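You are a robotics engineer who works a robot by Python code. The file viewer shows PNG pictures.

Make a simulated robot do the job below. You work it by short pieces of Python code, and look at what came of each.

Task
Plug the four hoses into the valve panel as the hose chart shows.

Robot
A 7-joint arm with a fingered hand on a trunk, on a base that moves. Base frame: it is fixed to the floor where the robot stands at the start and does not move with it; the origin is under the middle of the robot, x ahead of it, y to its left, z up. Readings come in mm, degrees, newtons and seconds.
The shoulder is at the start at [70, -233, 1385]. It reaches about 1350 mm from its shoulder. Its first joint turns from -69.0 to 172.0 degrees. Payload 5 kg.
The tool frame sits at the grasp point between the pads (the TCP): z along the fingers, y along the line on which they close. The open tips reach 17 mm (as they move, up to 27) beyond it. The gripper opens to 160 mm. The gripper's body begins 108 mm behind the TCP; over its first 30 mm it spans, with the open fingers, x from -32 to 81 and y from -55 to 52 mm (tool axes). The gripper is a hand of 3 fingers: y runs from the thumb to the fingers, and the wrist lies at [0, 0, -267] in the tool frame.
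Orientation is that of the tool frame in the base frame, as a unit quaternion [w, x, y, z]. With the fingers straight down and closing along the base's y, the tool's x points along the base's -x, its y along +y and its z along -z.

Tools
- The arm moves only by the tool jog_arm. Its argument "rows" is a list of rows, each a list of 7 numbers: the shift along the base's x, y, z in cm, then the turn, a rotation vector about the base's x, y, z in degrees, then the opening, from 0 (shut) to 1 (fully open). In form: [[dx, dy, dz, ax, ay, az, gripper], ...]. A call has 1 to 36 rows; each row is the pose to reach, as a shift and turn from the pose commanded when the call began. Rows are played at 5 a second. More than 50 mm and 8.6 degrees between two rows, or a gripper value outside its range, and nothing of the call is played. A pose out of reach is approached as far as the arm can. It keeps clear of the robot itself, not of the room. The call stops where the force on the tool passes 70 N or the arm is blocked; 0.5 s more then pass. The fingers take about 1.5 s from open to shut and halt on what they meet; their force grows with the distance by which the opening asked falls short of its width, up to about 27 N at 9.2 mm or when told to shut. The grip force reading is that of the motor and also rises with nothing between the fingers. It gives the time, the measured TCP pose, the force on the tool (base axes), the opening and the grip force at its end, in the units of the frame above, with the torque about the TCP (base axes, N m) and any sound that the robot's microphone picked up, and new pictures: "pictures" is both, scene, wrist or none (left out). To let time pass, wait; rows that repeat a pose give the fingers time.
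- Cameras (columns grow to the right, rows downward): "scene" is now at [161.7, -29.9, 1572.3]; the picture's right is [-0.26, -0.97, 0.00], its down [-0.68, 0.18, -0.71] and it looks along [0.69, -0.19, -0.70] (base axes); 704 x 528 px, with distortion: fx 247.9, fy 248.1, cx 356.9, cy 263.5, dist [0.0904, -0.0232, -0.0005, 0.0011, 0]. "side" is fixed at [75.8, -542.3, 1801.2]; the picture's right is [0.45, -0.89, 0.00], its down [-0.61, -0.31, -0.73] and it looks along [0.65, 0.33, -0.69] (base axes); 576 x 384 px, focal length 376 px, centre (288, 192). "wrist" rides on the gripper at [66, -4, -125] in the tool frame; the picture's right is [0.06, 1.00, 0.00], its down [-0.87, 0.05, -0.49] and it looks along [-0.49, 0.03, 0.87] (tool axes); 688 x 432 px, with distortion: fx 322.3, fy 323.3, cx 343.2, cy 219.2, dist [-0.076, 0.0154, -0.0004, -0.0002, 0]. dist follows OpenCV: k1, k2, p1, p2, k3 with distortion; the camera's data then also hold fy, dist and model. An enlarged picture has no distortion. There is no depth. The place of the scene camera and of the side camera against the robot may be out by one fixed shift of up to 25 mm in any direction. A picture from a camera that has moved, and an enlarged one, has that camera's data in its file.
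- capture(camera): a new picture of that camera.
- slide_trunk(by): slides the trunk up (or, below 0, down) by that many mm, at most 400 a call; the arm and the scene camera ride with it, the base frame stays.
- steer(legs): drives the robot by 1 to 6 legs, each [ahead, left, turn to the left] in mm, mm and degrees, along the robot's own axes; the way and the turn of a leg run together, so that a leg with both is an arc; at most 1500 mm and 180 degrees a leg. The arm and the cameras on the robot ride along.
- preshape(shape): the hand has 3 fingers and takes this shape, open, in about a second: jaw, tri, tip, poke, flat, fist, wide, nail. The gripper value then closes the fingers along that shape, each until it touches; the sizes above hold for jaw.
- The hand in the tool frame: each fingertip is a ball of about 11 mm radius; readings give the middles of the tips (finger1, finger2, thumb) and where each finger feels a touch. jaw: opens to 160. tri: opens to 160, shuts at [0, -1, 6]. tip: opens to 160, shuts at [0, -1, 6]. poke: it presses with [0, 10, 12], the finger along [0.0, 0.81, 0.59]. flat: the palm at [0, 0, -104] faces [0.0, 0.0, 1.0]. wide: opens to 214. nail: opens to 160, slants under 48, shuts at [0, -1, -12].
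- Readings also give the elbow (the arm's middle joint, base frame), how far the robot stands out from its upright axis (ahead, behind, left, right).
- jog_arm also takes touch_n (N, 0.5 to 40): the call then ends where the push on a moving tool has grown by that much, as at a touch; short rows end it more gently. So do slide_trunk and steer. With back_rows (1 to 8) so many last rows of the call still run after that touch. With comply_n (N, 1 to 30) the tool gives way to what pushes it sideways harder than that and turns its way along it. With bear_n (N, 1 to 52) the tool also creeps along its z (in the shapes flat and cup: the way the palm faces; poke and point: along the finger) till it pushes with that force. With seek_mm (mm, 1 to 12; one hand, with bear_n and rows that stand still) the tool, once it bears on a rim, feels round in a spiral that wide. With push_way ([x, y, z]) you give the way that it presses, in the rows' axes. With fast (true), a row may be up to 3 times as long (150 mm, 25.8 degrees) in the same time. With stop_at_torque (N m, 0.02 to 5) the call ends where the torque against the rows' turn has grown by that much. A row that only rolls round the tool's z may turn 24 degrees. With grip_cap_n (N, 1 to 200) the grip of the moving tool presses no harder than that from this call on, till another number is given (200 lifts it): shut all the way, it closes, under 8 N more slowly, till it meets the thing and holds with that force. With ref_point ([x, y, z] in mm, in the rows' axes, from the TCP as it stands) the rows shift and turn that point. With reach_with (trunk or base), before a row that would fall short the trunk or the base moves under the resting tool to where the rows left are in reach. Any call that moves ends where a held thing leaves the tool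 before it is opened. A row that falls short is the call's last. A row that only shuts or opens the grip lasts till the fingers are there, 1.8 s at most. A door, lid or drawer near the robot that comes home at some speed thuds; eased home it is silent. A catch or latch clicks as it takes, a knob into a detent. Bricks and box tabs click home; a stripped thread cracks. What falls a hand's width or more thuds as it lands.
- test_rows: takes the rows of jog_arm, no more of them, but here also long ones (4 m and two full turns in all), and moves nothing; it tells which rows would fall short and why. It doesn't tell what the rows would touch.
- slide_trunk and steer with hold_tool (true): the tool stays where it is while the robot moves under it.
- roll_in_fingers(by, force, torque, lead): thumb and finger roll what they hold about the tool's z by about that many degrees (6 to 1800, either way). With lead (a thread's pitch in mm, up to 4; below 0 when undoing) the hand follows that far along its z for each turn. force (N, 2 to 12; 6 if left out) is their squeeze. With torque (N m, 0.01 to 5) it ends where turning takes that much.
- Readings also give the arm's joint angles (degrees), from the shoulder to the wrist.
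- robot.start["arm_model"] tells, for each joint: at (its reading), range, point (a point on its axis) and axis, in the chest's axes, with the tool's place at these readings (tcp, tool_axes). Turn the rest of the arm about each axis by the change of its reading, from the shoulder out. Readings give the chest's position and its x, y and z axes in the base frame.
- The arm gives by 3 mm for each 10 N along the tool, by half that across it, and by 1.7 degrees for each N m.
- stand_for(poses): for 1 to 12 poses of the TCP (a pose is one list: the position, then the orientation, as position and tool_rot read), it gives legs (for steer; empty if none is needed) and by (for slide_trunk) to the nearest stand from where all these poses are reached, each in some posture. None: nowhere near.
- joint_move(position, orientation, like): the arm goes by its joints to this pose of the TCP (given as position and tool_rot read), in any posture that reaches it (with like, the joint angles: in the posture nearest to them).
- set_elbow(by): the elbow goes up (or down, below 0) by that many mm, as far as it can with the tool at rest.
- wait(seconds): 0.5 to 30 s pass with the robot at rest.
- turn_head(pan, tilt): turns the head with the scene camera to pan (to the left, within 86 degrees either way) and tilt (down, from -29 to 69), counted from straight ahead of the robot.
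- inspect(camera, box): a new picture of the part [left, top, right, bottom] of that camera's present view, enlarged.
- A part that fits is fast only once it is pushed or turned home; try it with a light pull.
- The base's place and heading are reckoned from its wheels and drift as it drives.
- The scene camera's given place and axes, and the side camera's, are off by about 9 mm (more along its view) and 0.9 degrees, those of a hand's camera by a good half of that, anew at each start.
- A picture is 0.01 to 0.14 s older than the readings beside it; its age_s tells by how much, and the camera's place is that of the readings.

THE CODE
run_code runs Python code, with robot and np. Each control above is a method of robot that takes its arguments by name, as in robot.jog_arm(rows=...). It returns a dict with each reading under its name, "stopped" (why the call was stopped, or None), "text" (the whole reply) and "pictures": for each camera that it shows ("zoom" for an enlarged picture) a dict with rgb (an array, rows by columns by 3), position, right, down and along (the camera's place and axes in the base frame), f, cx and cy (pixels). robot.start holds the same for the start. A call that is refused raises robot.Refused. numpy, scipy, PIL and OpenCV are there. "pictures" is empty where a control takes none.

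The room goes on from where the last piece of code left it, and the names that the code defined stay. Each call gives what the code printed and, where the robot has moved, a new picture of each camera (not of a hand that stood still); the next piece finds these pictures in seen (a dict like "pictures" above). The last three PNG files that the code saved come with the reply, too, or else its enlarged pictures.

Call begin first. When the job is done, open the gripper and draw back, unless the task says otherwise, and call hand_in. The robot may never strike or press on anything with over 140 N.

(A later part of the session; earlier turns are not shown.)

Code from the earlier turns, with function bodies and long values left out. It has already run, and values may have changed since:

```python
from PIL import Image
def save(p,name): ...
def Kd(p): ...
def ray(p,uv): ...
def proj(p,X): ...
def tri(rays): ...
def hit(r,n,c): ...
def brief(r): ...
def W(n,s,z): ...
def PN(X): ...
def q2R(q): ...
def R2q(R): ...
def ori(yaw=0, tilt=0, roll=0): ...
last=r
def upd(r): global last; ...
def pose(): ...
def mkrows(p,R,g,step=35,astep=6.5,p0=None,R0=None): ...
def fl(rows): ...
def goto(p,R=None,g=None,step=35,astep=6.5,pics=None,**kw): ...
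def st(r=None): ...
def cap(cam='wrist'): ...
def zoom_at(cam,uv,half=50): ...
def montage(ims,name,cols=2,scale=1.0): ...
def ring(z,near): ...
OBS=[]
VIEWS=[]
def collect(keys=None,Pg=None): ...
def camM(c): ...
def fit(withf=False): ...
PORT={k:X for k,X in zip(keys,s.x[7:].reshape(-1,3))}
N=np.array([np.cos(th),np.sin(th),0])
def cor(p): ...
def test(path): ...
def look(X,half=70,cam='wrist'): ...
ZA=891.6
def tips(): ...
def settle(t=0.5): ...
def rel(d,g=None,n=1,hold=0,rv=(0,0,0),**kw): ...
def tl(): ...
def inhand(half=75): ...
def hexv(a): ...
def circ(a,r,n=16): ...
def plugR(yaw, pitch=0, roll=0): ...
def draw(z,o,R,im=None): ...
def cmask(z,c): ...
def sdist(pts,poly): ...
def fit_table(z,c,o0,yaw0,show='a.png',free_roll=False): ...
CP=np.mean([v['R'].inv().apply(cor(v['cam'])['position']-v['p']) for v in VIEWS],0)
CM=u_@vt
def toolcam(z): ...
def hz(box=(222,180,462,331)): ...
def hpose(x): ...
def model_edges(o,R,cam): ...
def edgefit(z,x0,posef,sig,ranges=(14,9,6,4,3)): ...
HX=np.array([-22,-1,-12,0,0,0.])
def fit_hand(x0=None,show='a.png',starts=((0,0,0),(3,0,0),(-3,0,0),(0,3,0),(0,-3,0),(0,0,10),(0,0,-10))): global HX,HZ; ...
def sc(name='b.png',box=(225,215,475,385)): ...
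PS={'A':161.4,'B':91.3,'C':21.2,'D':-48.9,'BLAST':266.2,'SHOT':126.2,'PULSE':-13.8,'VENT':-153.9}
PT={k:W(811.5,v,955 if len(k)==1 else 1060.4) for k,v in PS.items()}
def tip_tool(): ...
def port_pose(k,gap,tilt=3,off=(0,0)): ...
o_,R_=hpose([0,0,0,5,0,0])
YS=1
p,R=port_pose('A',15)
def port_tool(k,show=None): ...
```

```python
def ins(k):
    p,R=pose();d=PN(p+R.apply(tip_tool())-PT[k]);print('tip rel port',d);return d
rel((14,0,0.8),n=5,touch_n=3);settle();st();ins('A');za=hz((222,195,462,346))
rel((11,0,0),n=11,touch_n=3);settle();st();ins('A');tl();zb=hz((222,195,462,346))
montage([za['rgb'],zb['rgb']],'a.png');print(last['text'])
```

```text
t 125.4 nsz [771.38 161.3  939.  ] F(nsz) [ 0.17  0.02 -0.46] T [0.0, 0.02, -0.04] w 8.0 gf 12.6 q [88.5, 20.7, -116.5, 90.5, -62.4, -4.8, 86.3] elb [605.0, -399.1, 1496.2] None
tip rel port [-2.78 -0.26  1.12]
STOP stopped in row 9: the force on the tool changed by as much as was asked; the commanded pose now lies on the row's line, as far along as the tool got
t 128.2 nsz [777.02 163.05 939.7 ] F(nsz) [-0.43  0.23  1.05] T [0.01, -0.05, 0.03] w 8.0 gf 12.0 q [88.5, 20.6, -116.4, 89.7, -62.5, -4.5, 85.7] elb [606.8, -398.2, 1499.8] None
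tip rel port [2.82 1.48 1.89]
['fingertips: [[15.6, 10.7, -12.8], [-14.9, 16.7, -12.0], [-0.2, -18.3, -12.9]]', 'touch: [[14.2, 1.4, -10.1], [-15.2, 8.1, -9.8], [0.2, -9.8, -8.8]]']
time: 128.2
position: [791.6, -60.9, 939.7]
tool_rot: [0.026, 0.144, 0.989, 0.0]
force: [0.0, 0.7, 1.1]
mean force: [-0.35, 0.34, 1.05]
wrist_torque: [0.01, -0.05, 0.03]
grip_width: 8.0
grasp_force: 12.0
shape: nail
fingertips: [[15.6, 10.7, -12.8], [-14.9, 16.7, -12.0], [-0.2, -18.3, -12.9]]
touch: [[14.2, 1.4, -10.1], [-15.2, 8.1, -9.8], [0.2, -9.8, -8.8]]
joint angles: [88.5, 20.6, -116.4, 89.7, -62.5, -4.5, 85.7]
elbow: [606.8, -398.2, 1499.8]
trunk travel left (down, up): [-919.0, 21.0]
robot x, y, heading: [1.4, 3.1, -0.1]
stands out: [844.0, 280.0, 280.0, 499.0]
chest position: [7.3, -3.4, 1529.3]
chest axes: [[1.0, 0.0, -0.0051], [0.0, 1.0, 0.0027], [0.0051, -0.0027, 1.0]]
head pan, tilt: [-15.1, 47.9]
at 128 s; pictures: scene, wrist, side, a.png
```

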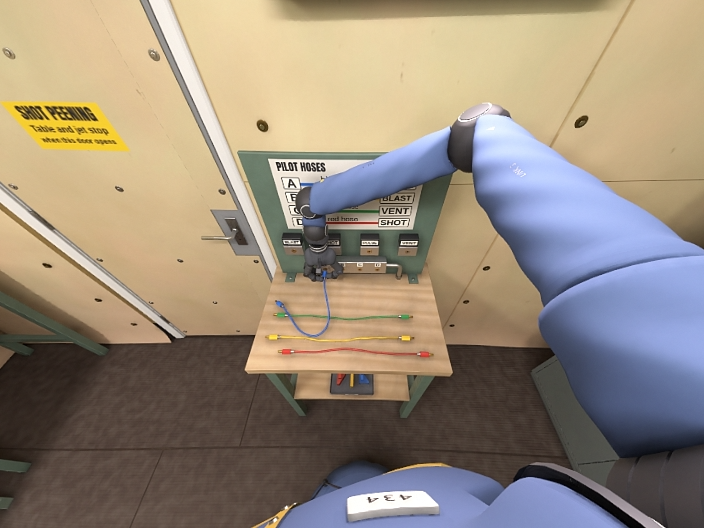

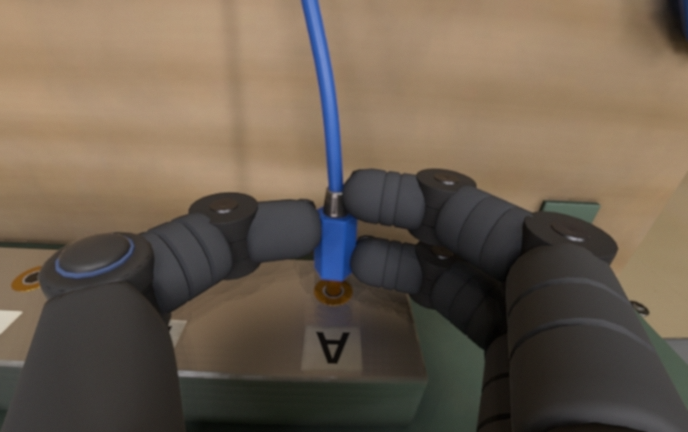

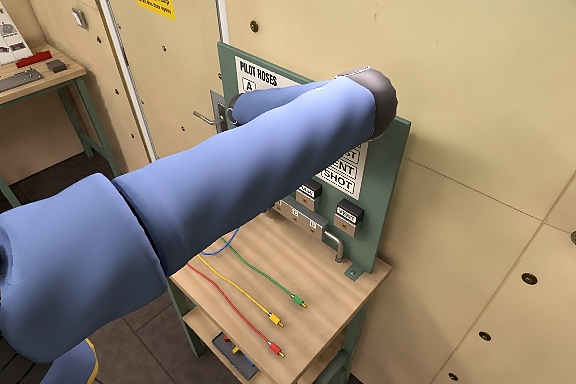

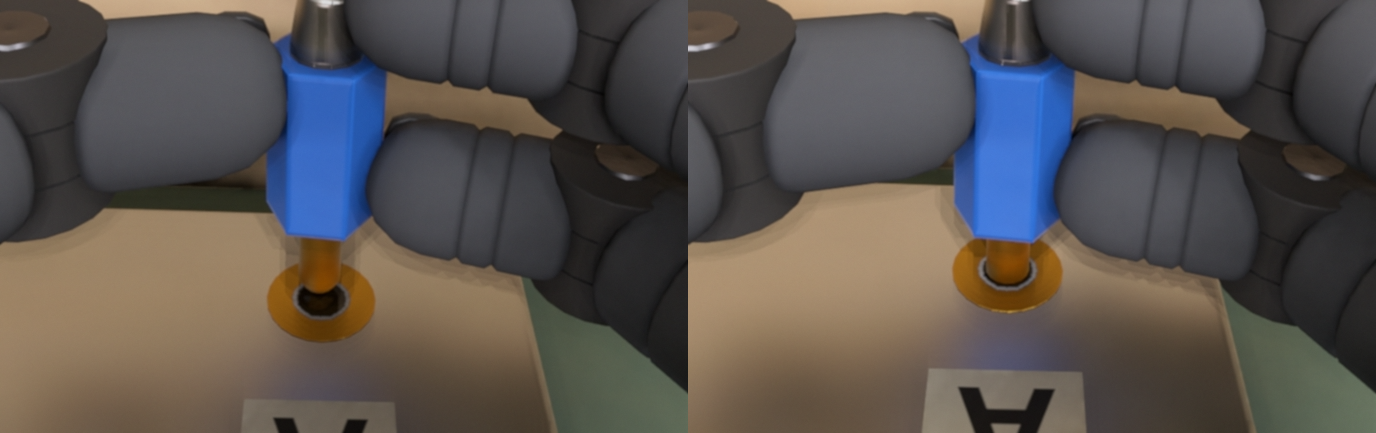

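```python
rel((0,0,0.7),hold=2);st()
ims=[]
for i in range(4):
    r=rel((2.5,0,0),n=3,hold=2,touch_n=10);st();ins('A');tl();ims.append(hz((222,195,462,346))['rgb'])
    if r['stopped'] or np.linalg.norm(r.get('mean force',r['force']))>10: break
montage(ims,'a.png')
```

```text
t 128.8 nsz [775.28 161.5  940.2 ] F(nsz) [ 0.15 -0.16  0.31] T [-0.01, -0.05, 0.0] w 8.2 gf 12.2 q [88.5, 20.6, -116.4, 89.7, -62.5, -4.5, 85.8] elb [609.1, -398.6, 1498.9] None
t 130.0 nsz [778.26 162.37 940.  ] F(nsz) [-4.36 -0.5   0.75] T [-0.06, -0.1, 0.0] w 8.2 gf 11.5 q [88.5, 20.6, -116.4, 89.4, -62.5, -4.4, 85.5] elb [609.7, -398.9, 1498.8] None
tip rel port [4.06 0.8  2.19]
['fingertips: [[15.6, 10.7, -12.8], [-14.9, 16.7, -12.0], [-0.2, -18.3, -12.9]]', 'touch: [[13.5, 1.8, -10.6], [-14.8, 7.4, -9.9], [-0.1, -10.2, -8.7]]']
t 131.2 nsz [779.27 163.18 940.6 ] F(nsz) [-8.5  -0.74  1.1 ] T [0.02, -0.1, -0.03] w 8.2 gf 12.2 q [88.4, 20.5, -116.4, 89.2, -62.5, -4.3, 85.3] elb [609.7, -398.9, 1498.8] None
tip rel port [5.07 1.61 2.79]
['fingertips: [[15.6, 10.7, -12.8], [-15.3, 15.3, -11.6], [-0.2, -18.3, -12.9]]', 'touch: [[14.6, 2.3, -9.7], [-15.2, 7.4, -10.4], [0.4, -10.0, -9.4]]']
t 132.4 nsz [782.15 160.79 941.7 ] F(nsz) [-7.43 -0.35  1.4 ] T [-0.03, -0.08, -0.01] w 8.2 gf 12.2 q [88.5, 20.5, -116.3, 88.8, -62.5, -4.1, 85.1] elb [609.1, -398.7, 1497.4] None
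tip rel port [ 7.95 -0.82  3.9 ]
['fingertips: [[15.6, 10.7, -12.8], [-15.3, 15.3, -11.6], [-0.2, -18.3, -12.9]]', 'touch: [[14.9, 1.6, -10.7], [-15.0, 6.6, -9.7], [-0.1, -10.2, -9.3]]']
t 133.6 nsz [783.27 161.95 941.4 ] F(nsz) [-13.15  -0.24   2.19] T [-0.05, -0.15, 0.0] w 8.3 gf 12.0 q [88.4, 20.5, -116.3, 88.6, -62.5, -4.0, 84.8] elb [609.1, -398.7, 1497.4] None
tip rel port [9.07 0.39 3.59]
['fingertips: [[15.6, 10.7, -12.8], [-15.3, 15.3, -11.6], [-0.2, -18.3, -12.9]]', 'touch: [[13.3, 2.7, -11.7], [-14.5, 6.4, -10.1], [0.3, -9.7, -10.3]]']
at 134 s; pictures: scene, wrist, side, a.png
```

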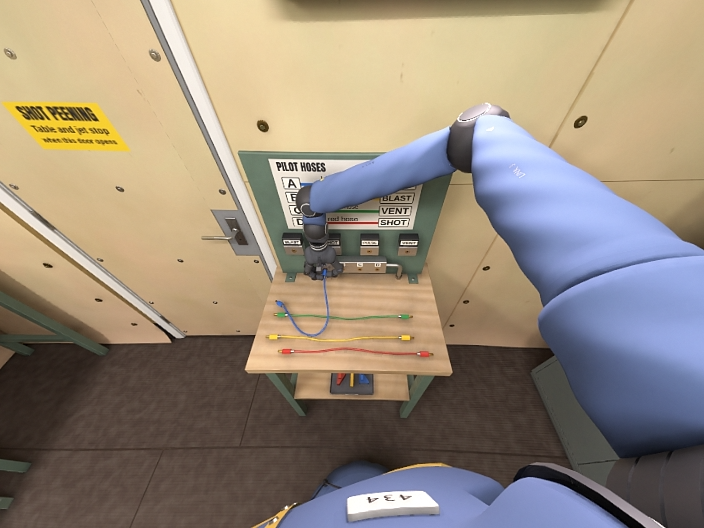

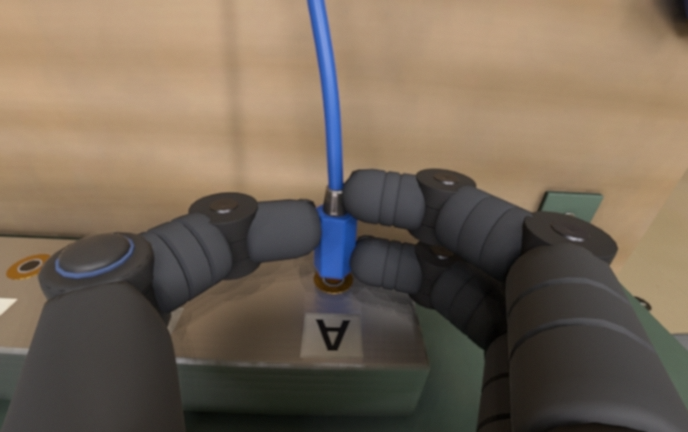

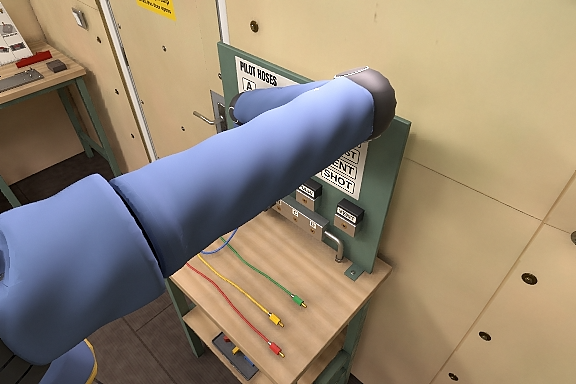

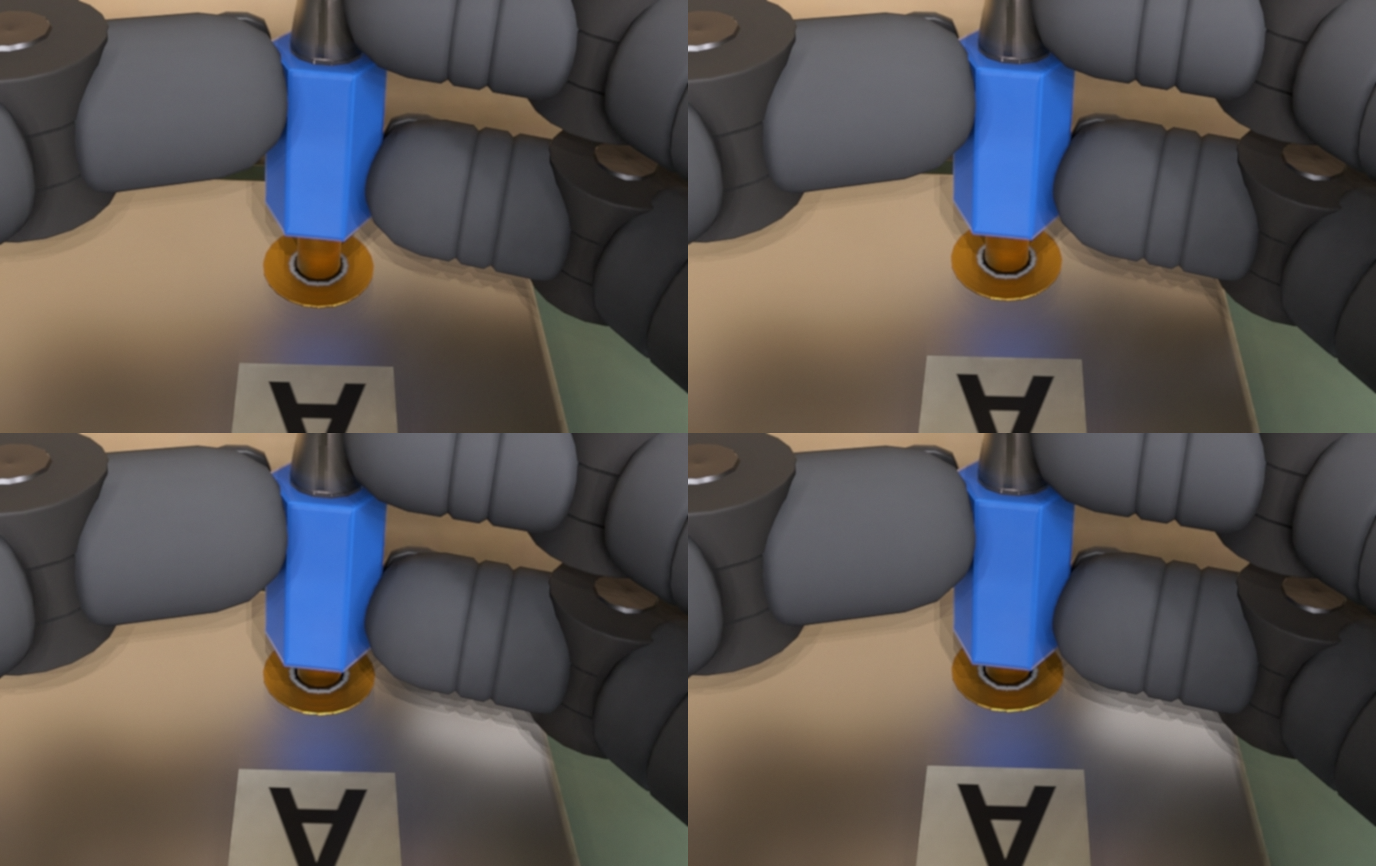

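```python
ims=[]
def snd():
    x=[l for l in last['text'].split('\n') if any(w in l.lower() for w in('sound','click','thud','heard','snap','crack'))]
    if x: print('SOUND',x)
for i in range(4):
    r=rel((2,0,0),n=2,hold=2,grip_cap_n=15);st();ins('A');tl();snd();ims.append(hz((222,195,462,346))['rgb'])
    if r['stopped'] or np.linalg.norm(r.get('mean force',r['force']))>22: break
montage(ims,'a.png')
```

```text
t 134.5 nsz [783.71 161.87 941.5 ] F(nsz) [-16.43  -0.29   3.18] T [-0.03, -0.18, 0.01] w 7.8 gf 15.1 q [88.4, 20.5, -116.3, 88.4, -62.5, -4.0, 84.7] elb [605.8, -397.0, 1497.8] None
tip rel port [9.47 0.26 3.77]
['fingertips: [[14.7, 10.5, -12.2], [-15.3, 15.3, -11.6], [-0.2, -18.3, -12.9]]', 'touch: [[13.9, 3.1, -10.6], [-15.1, 7.2, -9.5], [1.0, -9.3, -10.0]]']
t 135.5 nsz [786.03 162.86 940.5 ] F(nsz) [-19.47   0.11   3.32] T [-0.06, -0.19, -0.03] w 7.8 gf 15.0 q [88.4, 20.5, -116.3, 88.2, -62.5, -3.9, 84.5] elb [605.8, -397.0, 1497.8] None
tip rel port [11.8   1.29  2.76]
['fingertips: [[14.7, 10.5, -12.2], [-15.3, 15.3, -11.6], [-0.2, -18.3, -12.9]]', 'touch: [[14.2, 3.6, -10.7], [-15.3, 6.5, -10.5], [0.0, -8.8, -10.4]]']
t 136.4 nsz [786.33 162.53 942.1 ] F(nsz) [-21.58  -0.94   3.63] T [-0.08, -0.31, -0.01] w 7.8 gf 14.8 q [88.4, 20.4, -116.3, 88.1, -62.5, -3.9, 84.3] elb [605.8, -397.0, 1497.8] None
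tip rel port [12.1   1.07  4.37]
['fingertips: [[14.7, 10.5, -12.2], [-15.3, 15.3, -11.6], [-0.2, -18.3, -12.9]]', 'touch: [[13.6, 3.3, -11.2], [-16.1, 7.9, -9.7], [0.7, -9.3, -9.5]]']
t 137.3 nsz [787.83 162.76 942.5 ] F(nsz) [-24.98  -1.27   4.86] T [-0.06, -0.41, -0.04] w 7.4 gf 14.5 q [88.3, 20.4, -116.3, 88.0, -62.4, -4.0, 84.2] elb [606.1, -399.2, 1497.5] None
tip rel port [13.56  1.26  4.84]
['fingertips: [[14.7, 10.5, -12.2], [-15.3, 15.3, -11.6], [-0.2, -18.3, -12.9]]', 'touch: [[12.8, 3.3, -10.1], [-17.6, 9.7, -10.7], [0.6, -8.6, -9.5]]']
at 137 s; pictures: scene, wrist, side, a.png
```

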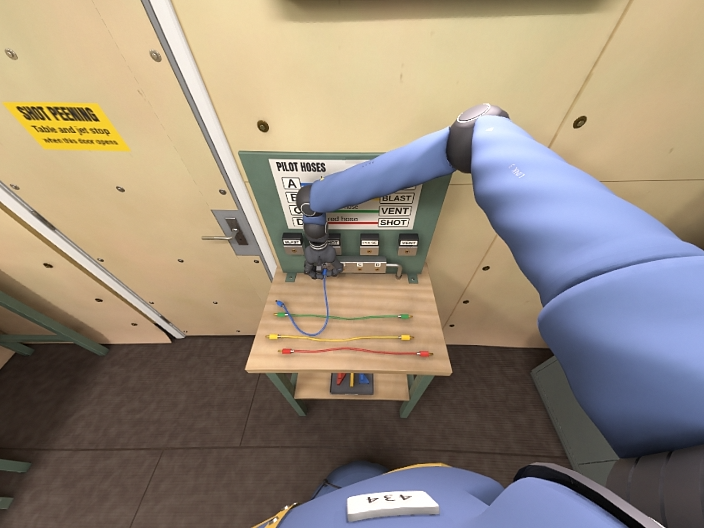

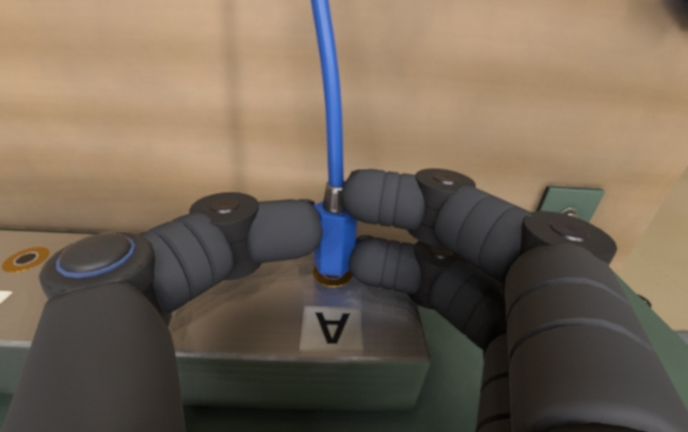

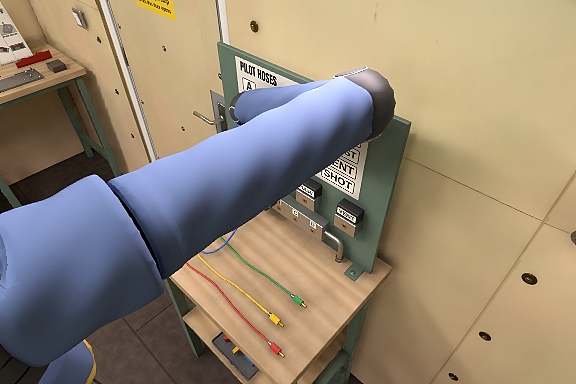

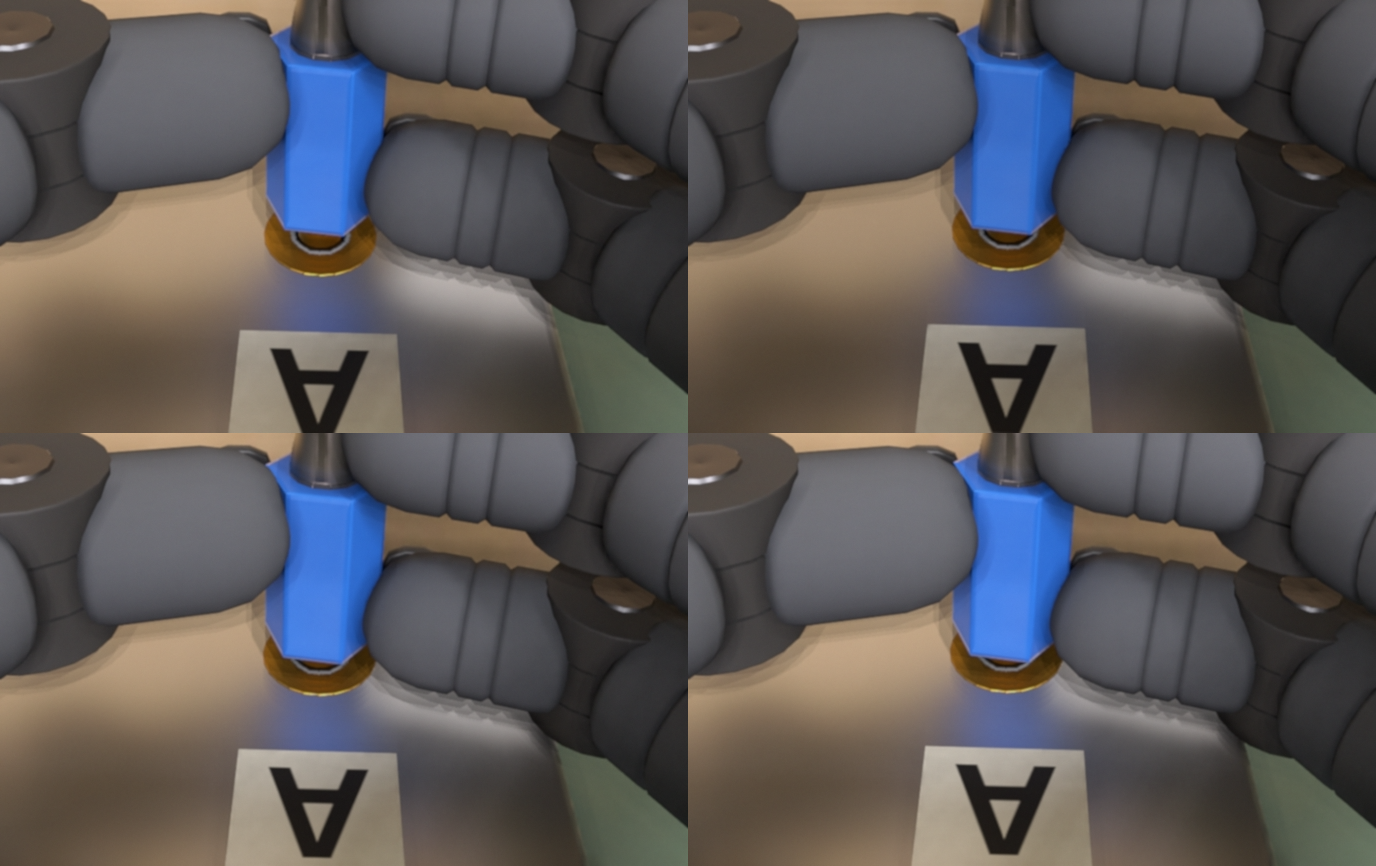

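```python
rel((-4,0,0),n=3,hold=2);st();tl()
rel((-1.5,0,0),n=2,hold=2);st();tl()
za=hz((222,195,462,346))
rel((0,0,0),g=0.19,hold=3);st();tl();snd()
zb=hz((222,195,462,346))
montage([za['rgb'],zb['rgb']],'a.png')
rel((-12,0,0),n=3);rel((0,0,25),n=3);settle();st()
z=look(PT['A']-15*N,75)
def seat_fit(z,k,gap0=4,show='b.png'):
    pf=lambda x:(PT[k]+W(-x[0],x[1],x[2]),plugR(x[3],x[4],x[5]))
    x,r_,n=edgefit(z,[gap0,0,0,0,0,5],pf,np.array([5,2,2,5,5,20]));print('gap,ds,dz,yaw,pitch,roll',x,r_,n)
    if show: montage([z['rgb'],draw(z,*pf(x))],show)
seat_fit(z,'A',5)
z=look(PT['A']-15*N,25,'scene');save(z,'c.png')
```

```text
t 138.4 nsz [787.51 162.77 942.5 ] F(nsz) [-15.63   0.15   5.25] T [-0.07, -0.24, 0.0] w 7.4 gf 15.1 q [88.3, 20.5, -116.2, 88.2, -62.5, -4.1, 84.4] elb [607.4, -396.7, 1493.6] None
['fingertips: [[14.7, 10.5, -12.2], [-15.3, 15.3, -11.6], [-0.2, -18.3, -12.9]]', 'touch: [[13.3, 3.3, -11.2], [-16.6, 9.8, -10.8], [-0.8, -8.9, -10.3]]']
t 139.3 nsz [787.42 162.74 942.8 ] F(nsz) [-12.46  -0.15   2.97] T [-0.08, -0.19, -0.03] w 7.3 gf 15.0 q [88.4, 20.5, -116.2, 88.3, -62.6, -4.1, 84.5] elb [607.4, -396.7, 1493.6] None
['fingertips: [[14.7, 10.5, -12.2], [-15.3, 15.3, -11.6], [-0.2, -18.3, -12.9]]', 'touch: [[13.0, 2.7, -11.4], [-15.7, 8.7, -10.1], [0.2, -9.2, -11.0]]']
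t 141.9 nsz [785.78 162.27 941.4 ] F(nsz) [-0.05 -0.09 -0.03] T [-0.02, 0.0, 0.04] w 30.2 gf 0.0 q [88.4, 20.5, -116.0, 88.6, -62.8, -4.2, 84.7] elb [608.4, -397.7, 1497.4] None
['fingertips: [[15.0, 26.1, -10.9], [-15.5, 26.0, -12.2], [0.3, -27.1, -13.1]]']
t 144.4 nsz [777.2  162.06 964.9 ] F(nsz) [-0.31  0.09 -0.08] T [0.0, -0.03, 0.03] w 30.2 gf 0.2 q [89.7, 21.1, -114.9, 90.9, -64.9, -4.0, 86.3] elb [606.9, -403.2, 1510.1] None
gap,ds,dz,yaw,pitch,roll [ 4.14  0.33  2.06 -0.05  1.77  7.81] 0.49626395022584424 87
at 144 s; pictures: scene, wrist, side, a.png, b.png, c.png
```

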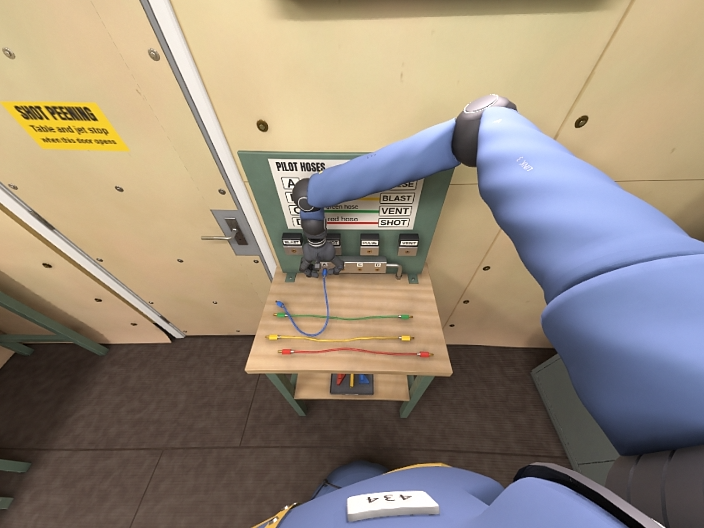

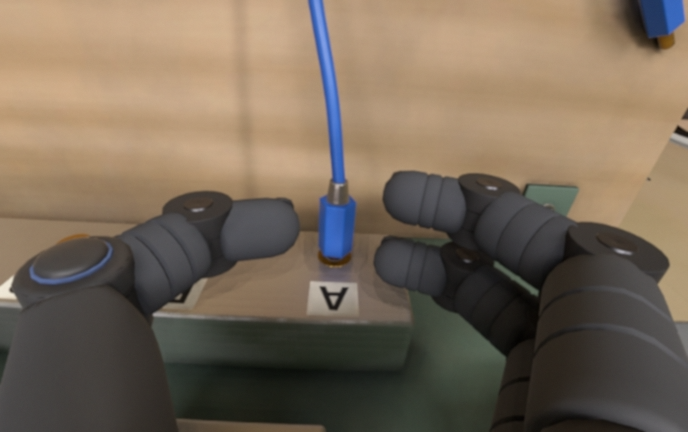

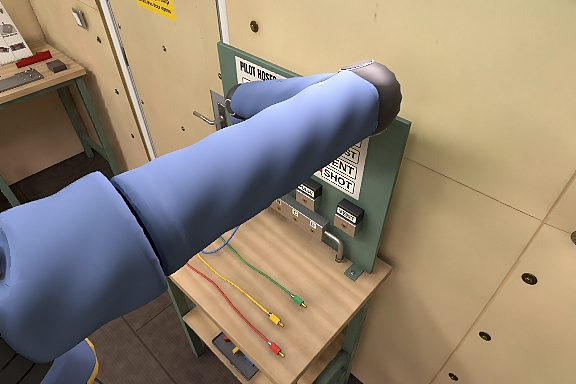

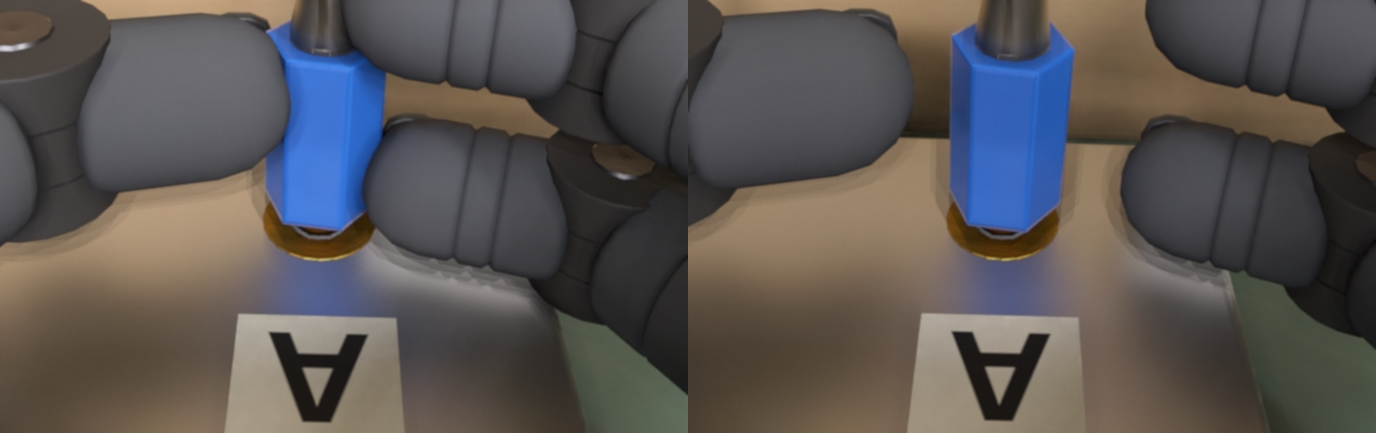

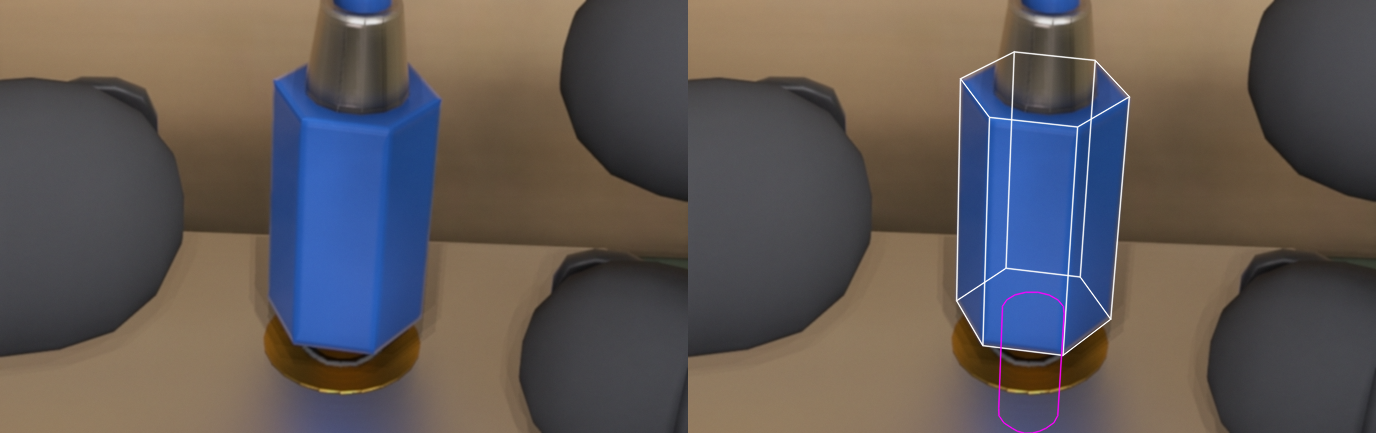

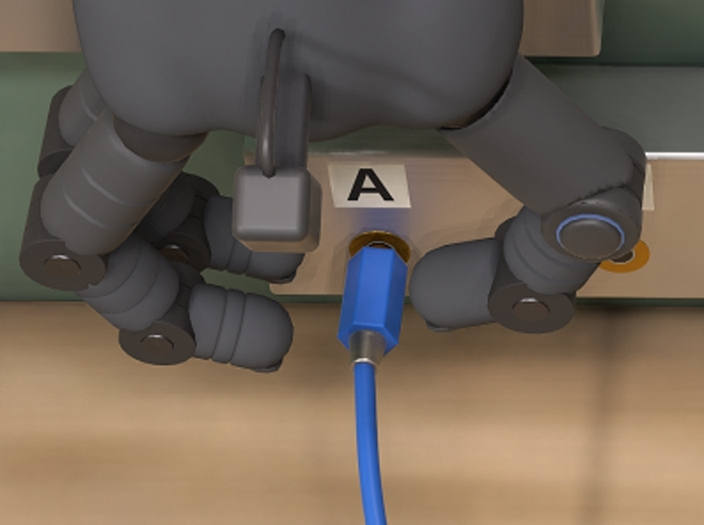

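```python
goto(W(775.5,162,939),ori(0,3),step=8);settle();st()
rel((0,0,0),g=0,hold=3,grip_cap_n=12);settle();st();tl()
ims=[hz((222,195,462,346))['rgb']]
for i in range(7):
    r=rel((2.5,0,0),n=2,hold=2);st();tl();snd();ims.append(hz((222,195,462,346))['rgb'])
    if r['stopped'] or np.linalg.norm(r.get('mean force',r['force']))>24: break
montage(ims,'a.png',cols=3,scale=0.7)
```

```text
t 146.0 nsz [776.   161.19 939.2 ] F(nsz) [ 0.03  0.22 -0.04] T [0.0, 0.02, -0.02] w 30.2 gf 0.1 q [88.9, 20.5, -116.4, 90.0, -63.0, -4.2, 85.5] elb [608.0, -394.0, 1497.7] None
t 148.3 nsz [775.96 160.97 939.1 ] F(nsz) [-0.35 -0.35 -0.19] T [0.01, 0.01, -0.02] w 8.0 gf 8.5 q [88.9, 20.5, -116.4, 90.0, -63.1, -4.2, 85.5] elb [608.0, -394.0, 1497.7] None
['fingertips: [[15.2, 9.8, -12.3], [-14.5, 16.1, -11.7], [-0.2, -17.9, -13.2]]', 'touch: [-, [-15.4, 7.2, -12.3], [-3.0, -8.9, -9.8]]']
t 149.4 nsz [776.42 161.52 939.2 ] F(nsz) [-5.98 -1.38 -0.27] T [-0.07, -0.05, -0.02] w 6.7 gf 11.9 q [88.9, 20.4, -116.4, 89.8, -63.1, -4.1, 85.4] elb [609.4, -397.5, 1491.8] None
['fingertips: [[15.0, 8.7, -11.8], [-14.5, 16.1, -11.7], [-0.2, -17.9, -13.2]]', 'touch: [[6.6, 4.1, -11.3], [-14.8, 8.1, -13.3], [-3.4, -9.7, -10.2]]']
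t 150.4 nsz [776.22 161.15 938.8 ] F(nsz) [-10.86  -0.79  -0.1 ] T [-0.06, -0.15, -0.05] w 6.3 gf 11.8 q [88.8, 20.4, -116.4, 89.6, -63.0, -4.1, 85.2] elb [608.6, -397.4, 1498.8] None
['fingertips: [[15.3, 8.1, -11.8], [-14.5, 16.1, -11.7], [-0.2, -17.9, -13.2]]', 'touch: [[7.8, 3.0, -10.9], [-14.9, 8.0, -12.4], [-1.7, -8.7, -9.4]]']
t 151.3 nsz [779.75 162.59 939.4 ] F(nsz) [-10.57  -1.29   0.27] T [0.0, -0.13, -0.08] w 6.2 gf 12.0 q [88.8, 20.4, -116.4, 89.1, -63.0, -3.9, 84.9] elb [608.6, -397.4, 1498.8] None
['fingertips: [[15.3, 8.1, -11.8], [-14.5, 16.1, -11.7], [-0.2, -17.9, -13.2]]', 'touch: [[7.4, 2.3, -10.5], [-14.6, 7.9, -13.7], [-2.1, -9.4, -9.9]]', 'heard: snap']
SOUND ['heard: snap']
t 152.2 nsz [781.24 162.5  940.  ] F(nsz) [-12.8   -1.93   0.53] T [-0.01, -0.18, -0.09] w 6.2 gf 12.3 q [88.8, 20.3, -116.4, 89.0, -63.0, -3.8, 84.7] elb [608.6, -397.4, 1498.8] None
['fingertips: [[15.3, 8.1, -11.8], [-14.5, 16.1, -11.7], [-0.2, -17.9, -13.2]]', 'touch: [[8.1, 3.6, -11.1], [-14.5, 7.5, -13.9], [-1.7, -8.5, -9.8]]']
t 153.1 nsz [782.13 161.93 939.6 ] F(nsz) [-20.75  -2.77   2.09] T [-0.03, -0.24, -0.09] w 6.2 gf 12.0 q [88.7, 20.3, -116.4, 88.6, -62.9, -3.7, 84.4] elb [609.1, -396.4, 1494.5] None
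['fingertips: [[15.3, 8.1, -11.8], [-14.5, 16.1, -11.7], [-0.2, -17.9, -13.2]]', 'touch: [[7.3, 2.5, -12.5], [-15.0, 7.8, -14.0], [-2.6, -8.8, -11.0]]']
t 154.0 nsz [782.38 161.8  939.7 ] F(nsz) [-24.86  -1.64   1.65] T [-0.08, -0.3, -0.06] w 6.4 gf 12.1 q [88.7, 20.3, -116.4, 88.6, -63.0, -3.7, 84.3] elb [609.1, -396.4, 1494.5] None
['fingertips: [[15.3, 8.1, -11.8], [-14.5, 16.1, -11.7], [-0.2, -17.9, -13.2]]', 'touch: [[8.0, 2.3, -11.2], [-15.4, 8.2, -13.8], [-1.1, -9.0, -11.2]]']
at 154 s; pictures: scene, wrist, side, a.png
```

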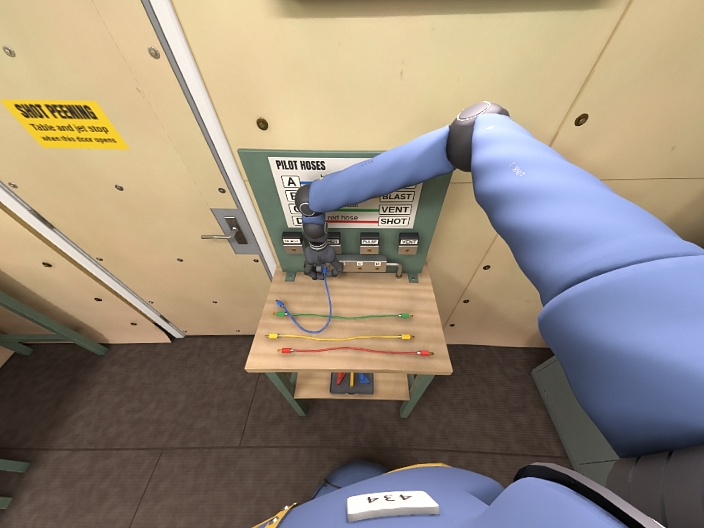

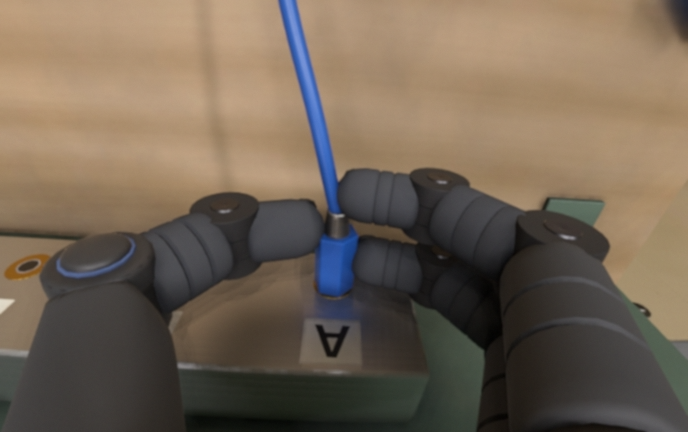

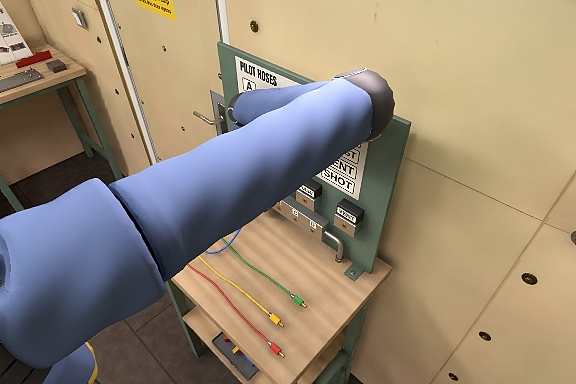

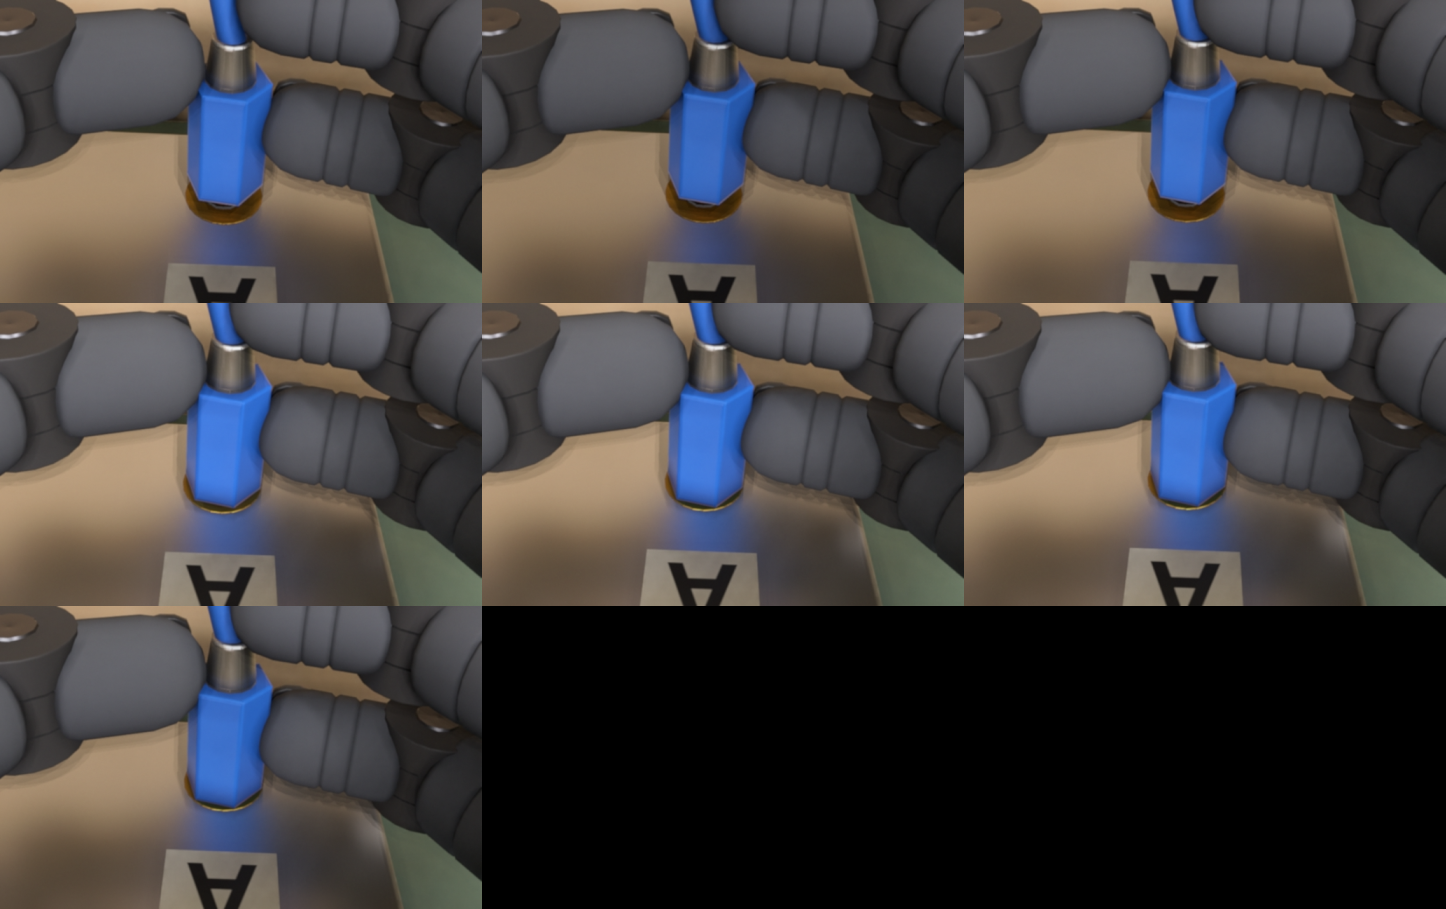

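```python
def Fn():
    return PN(np.array(last.get('mean force',last['force'])))
def unload(target=0.0,maxit=10):
    for i in range(maxit):
        f=Fn()[0]
        if f>target-0.8: break
        rel((-min(4,max(0.7,(target-f)*0.25)),0,0),n=2,hold=2);snd()
    st()
unload(3);za=hz((222,195,462,346));tl()
unload_=rel((1,0,0),hold=1)
rel((0,0,0),g=0.19,hold=3);snd()
rel((-6,0,0),n=2);rel((0,0,25),n=3);settle();st()
z=look(PT['A']-15*N,75);seat_fit(z,'A',0);save(za,'a.png')
goto(W(740,161,1040),step=20);sc('c.png')
```

```text
t 157.6 nsz [780.65 161.29 940.2 ] F(nsz) [ 2.3  -1.93  1.58] T [0.03, 0.05, -0.02] w 6.2 gf 12.3 q [88.7, 20.5, -116.1, 89.2, -63.3, -4.0, 84.9] elb [606.3, -398.3, 1493.6] None
['fingertips: [[15.3, 8.1, -11.8], [-14.5, 16.1, -11.7], [-0.2, -17.9, -13.2]]', 'touch: [[6.8, 3.2, -12.0], [-14.7, 8.0, -14.8], [-3.0, -8.8, -11.0]]']
t 162.2 nsz [773.77 161.68 964.8 ] F(nsz) [0.23 0.04 0.54] T [0.03, 0.01, -0.02] w 29.2 gf 0.0 q [90.1, 21.2, -114.9, 91.5, -65.0, -3.7, 86.2] elb [605.8, -404.8, 1510.3] None
gap,ds,dz,yaw,pitch,roll [ 0.98  0.59  2.85  0.01  2.22 14.4 ] 0.508027993751214 88
at 164 s; pictures: scene, wrist, side, b.png, a.png, c.png
```

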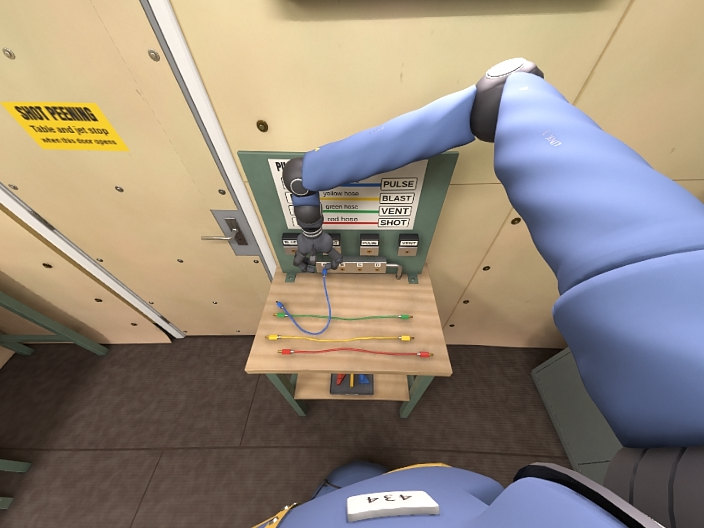

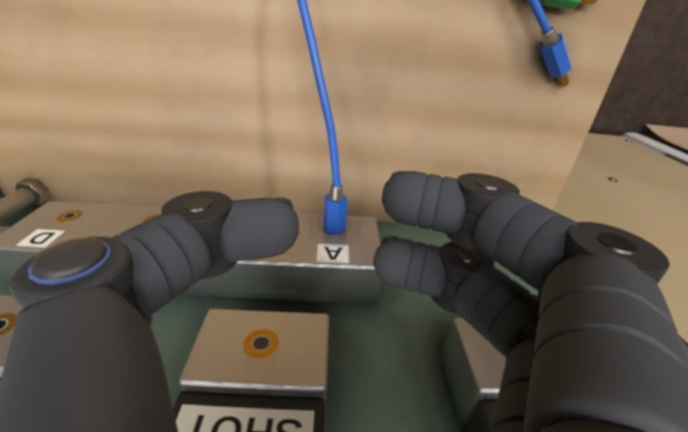

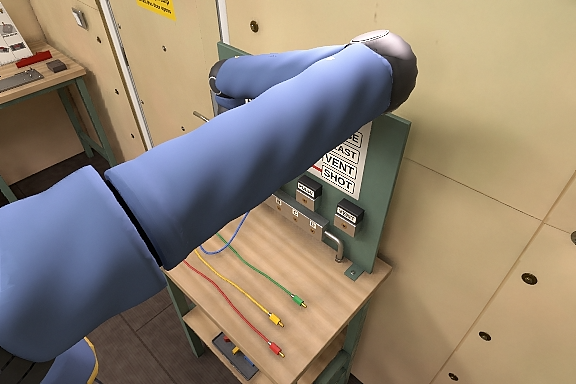

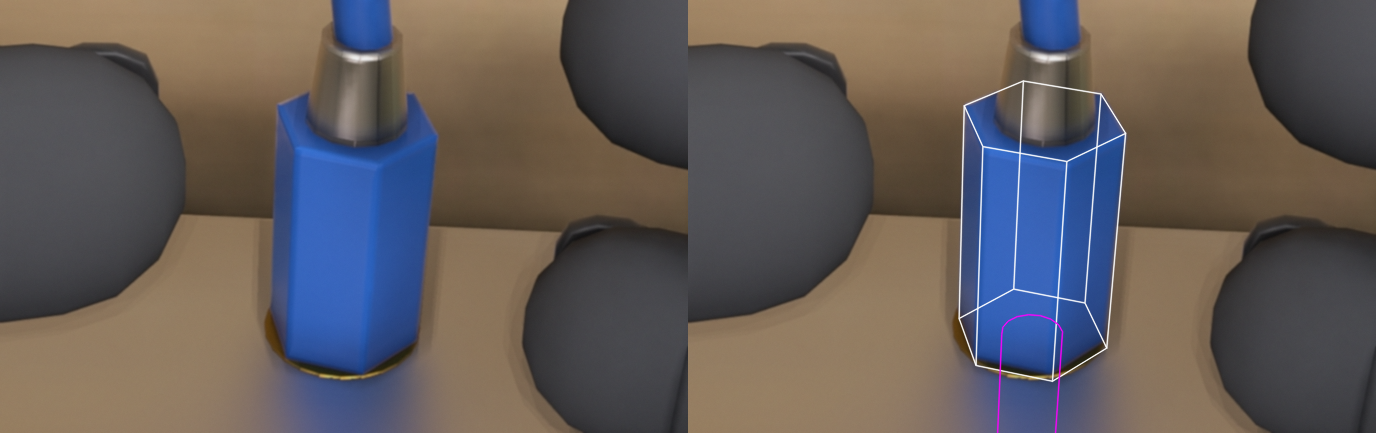

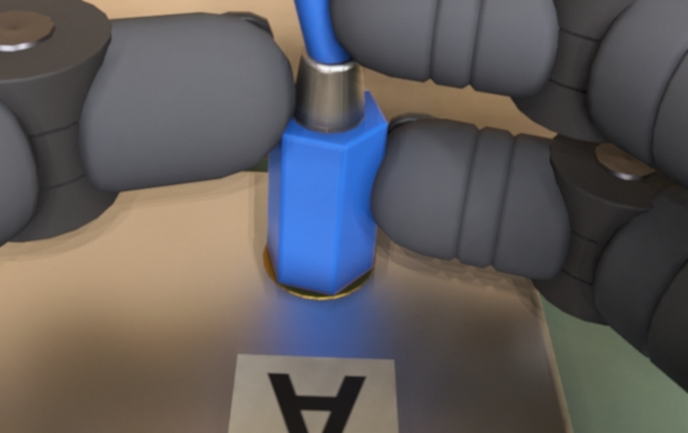

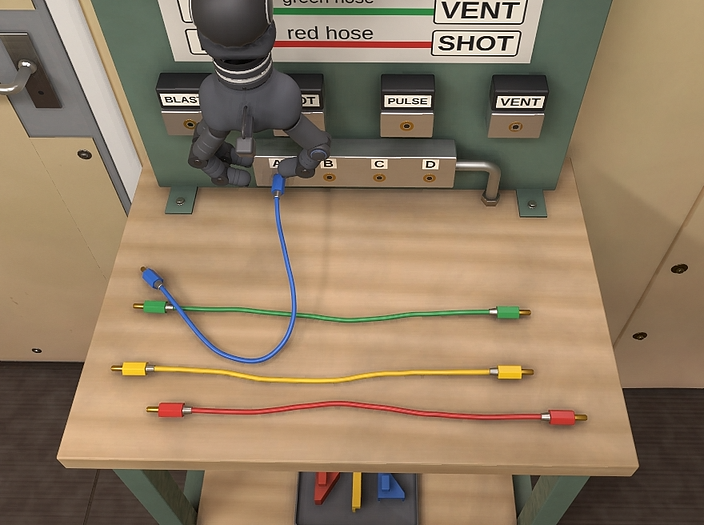

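```python
OP=0.175
def hover(c,o,yw,h=45,via=None):
    p,R=pose()
    tg=o+plugR(yw).apply([-22,0,h])
    zz=max(p[2],1030)
    goto(np.r_[tg[:2],zz],ori(yw,0),g=OP,step=30)
    goto(tg,ori(yw,0),step=25);settle();st()
    z=look(o+plugR(yw).apply([-10,0,0]),95)
    return fit_table(z,c,o,yw,'a.png')
o,yw=hover('g',W(638,-165,ZA),-90)
```

```text
t 169.0 nsz [ 637.77 -143.26  935.3 ] F(nsz) [-0.04 -0.31 -0.02] T [-0.01, 0.03, 0.03] w 29.8 gf 0.0 q [85.0, 54.3, -114.9, 119.4, -65.8, -16.6, 168.4] elb [422.3, -670.6, 1474.4] None
plug g front [ 640.65 -167.33  891.6 ] yaw -90.3 roll -0.0 med res 7.70
at 169 s; pictures: scene, wrist, side, a.png
```

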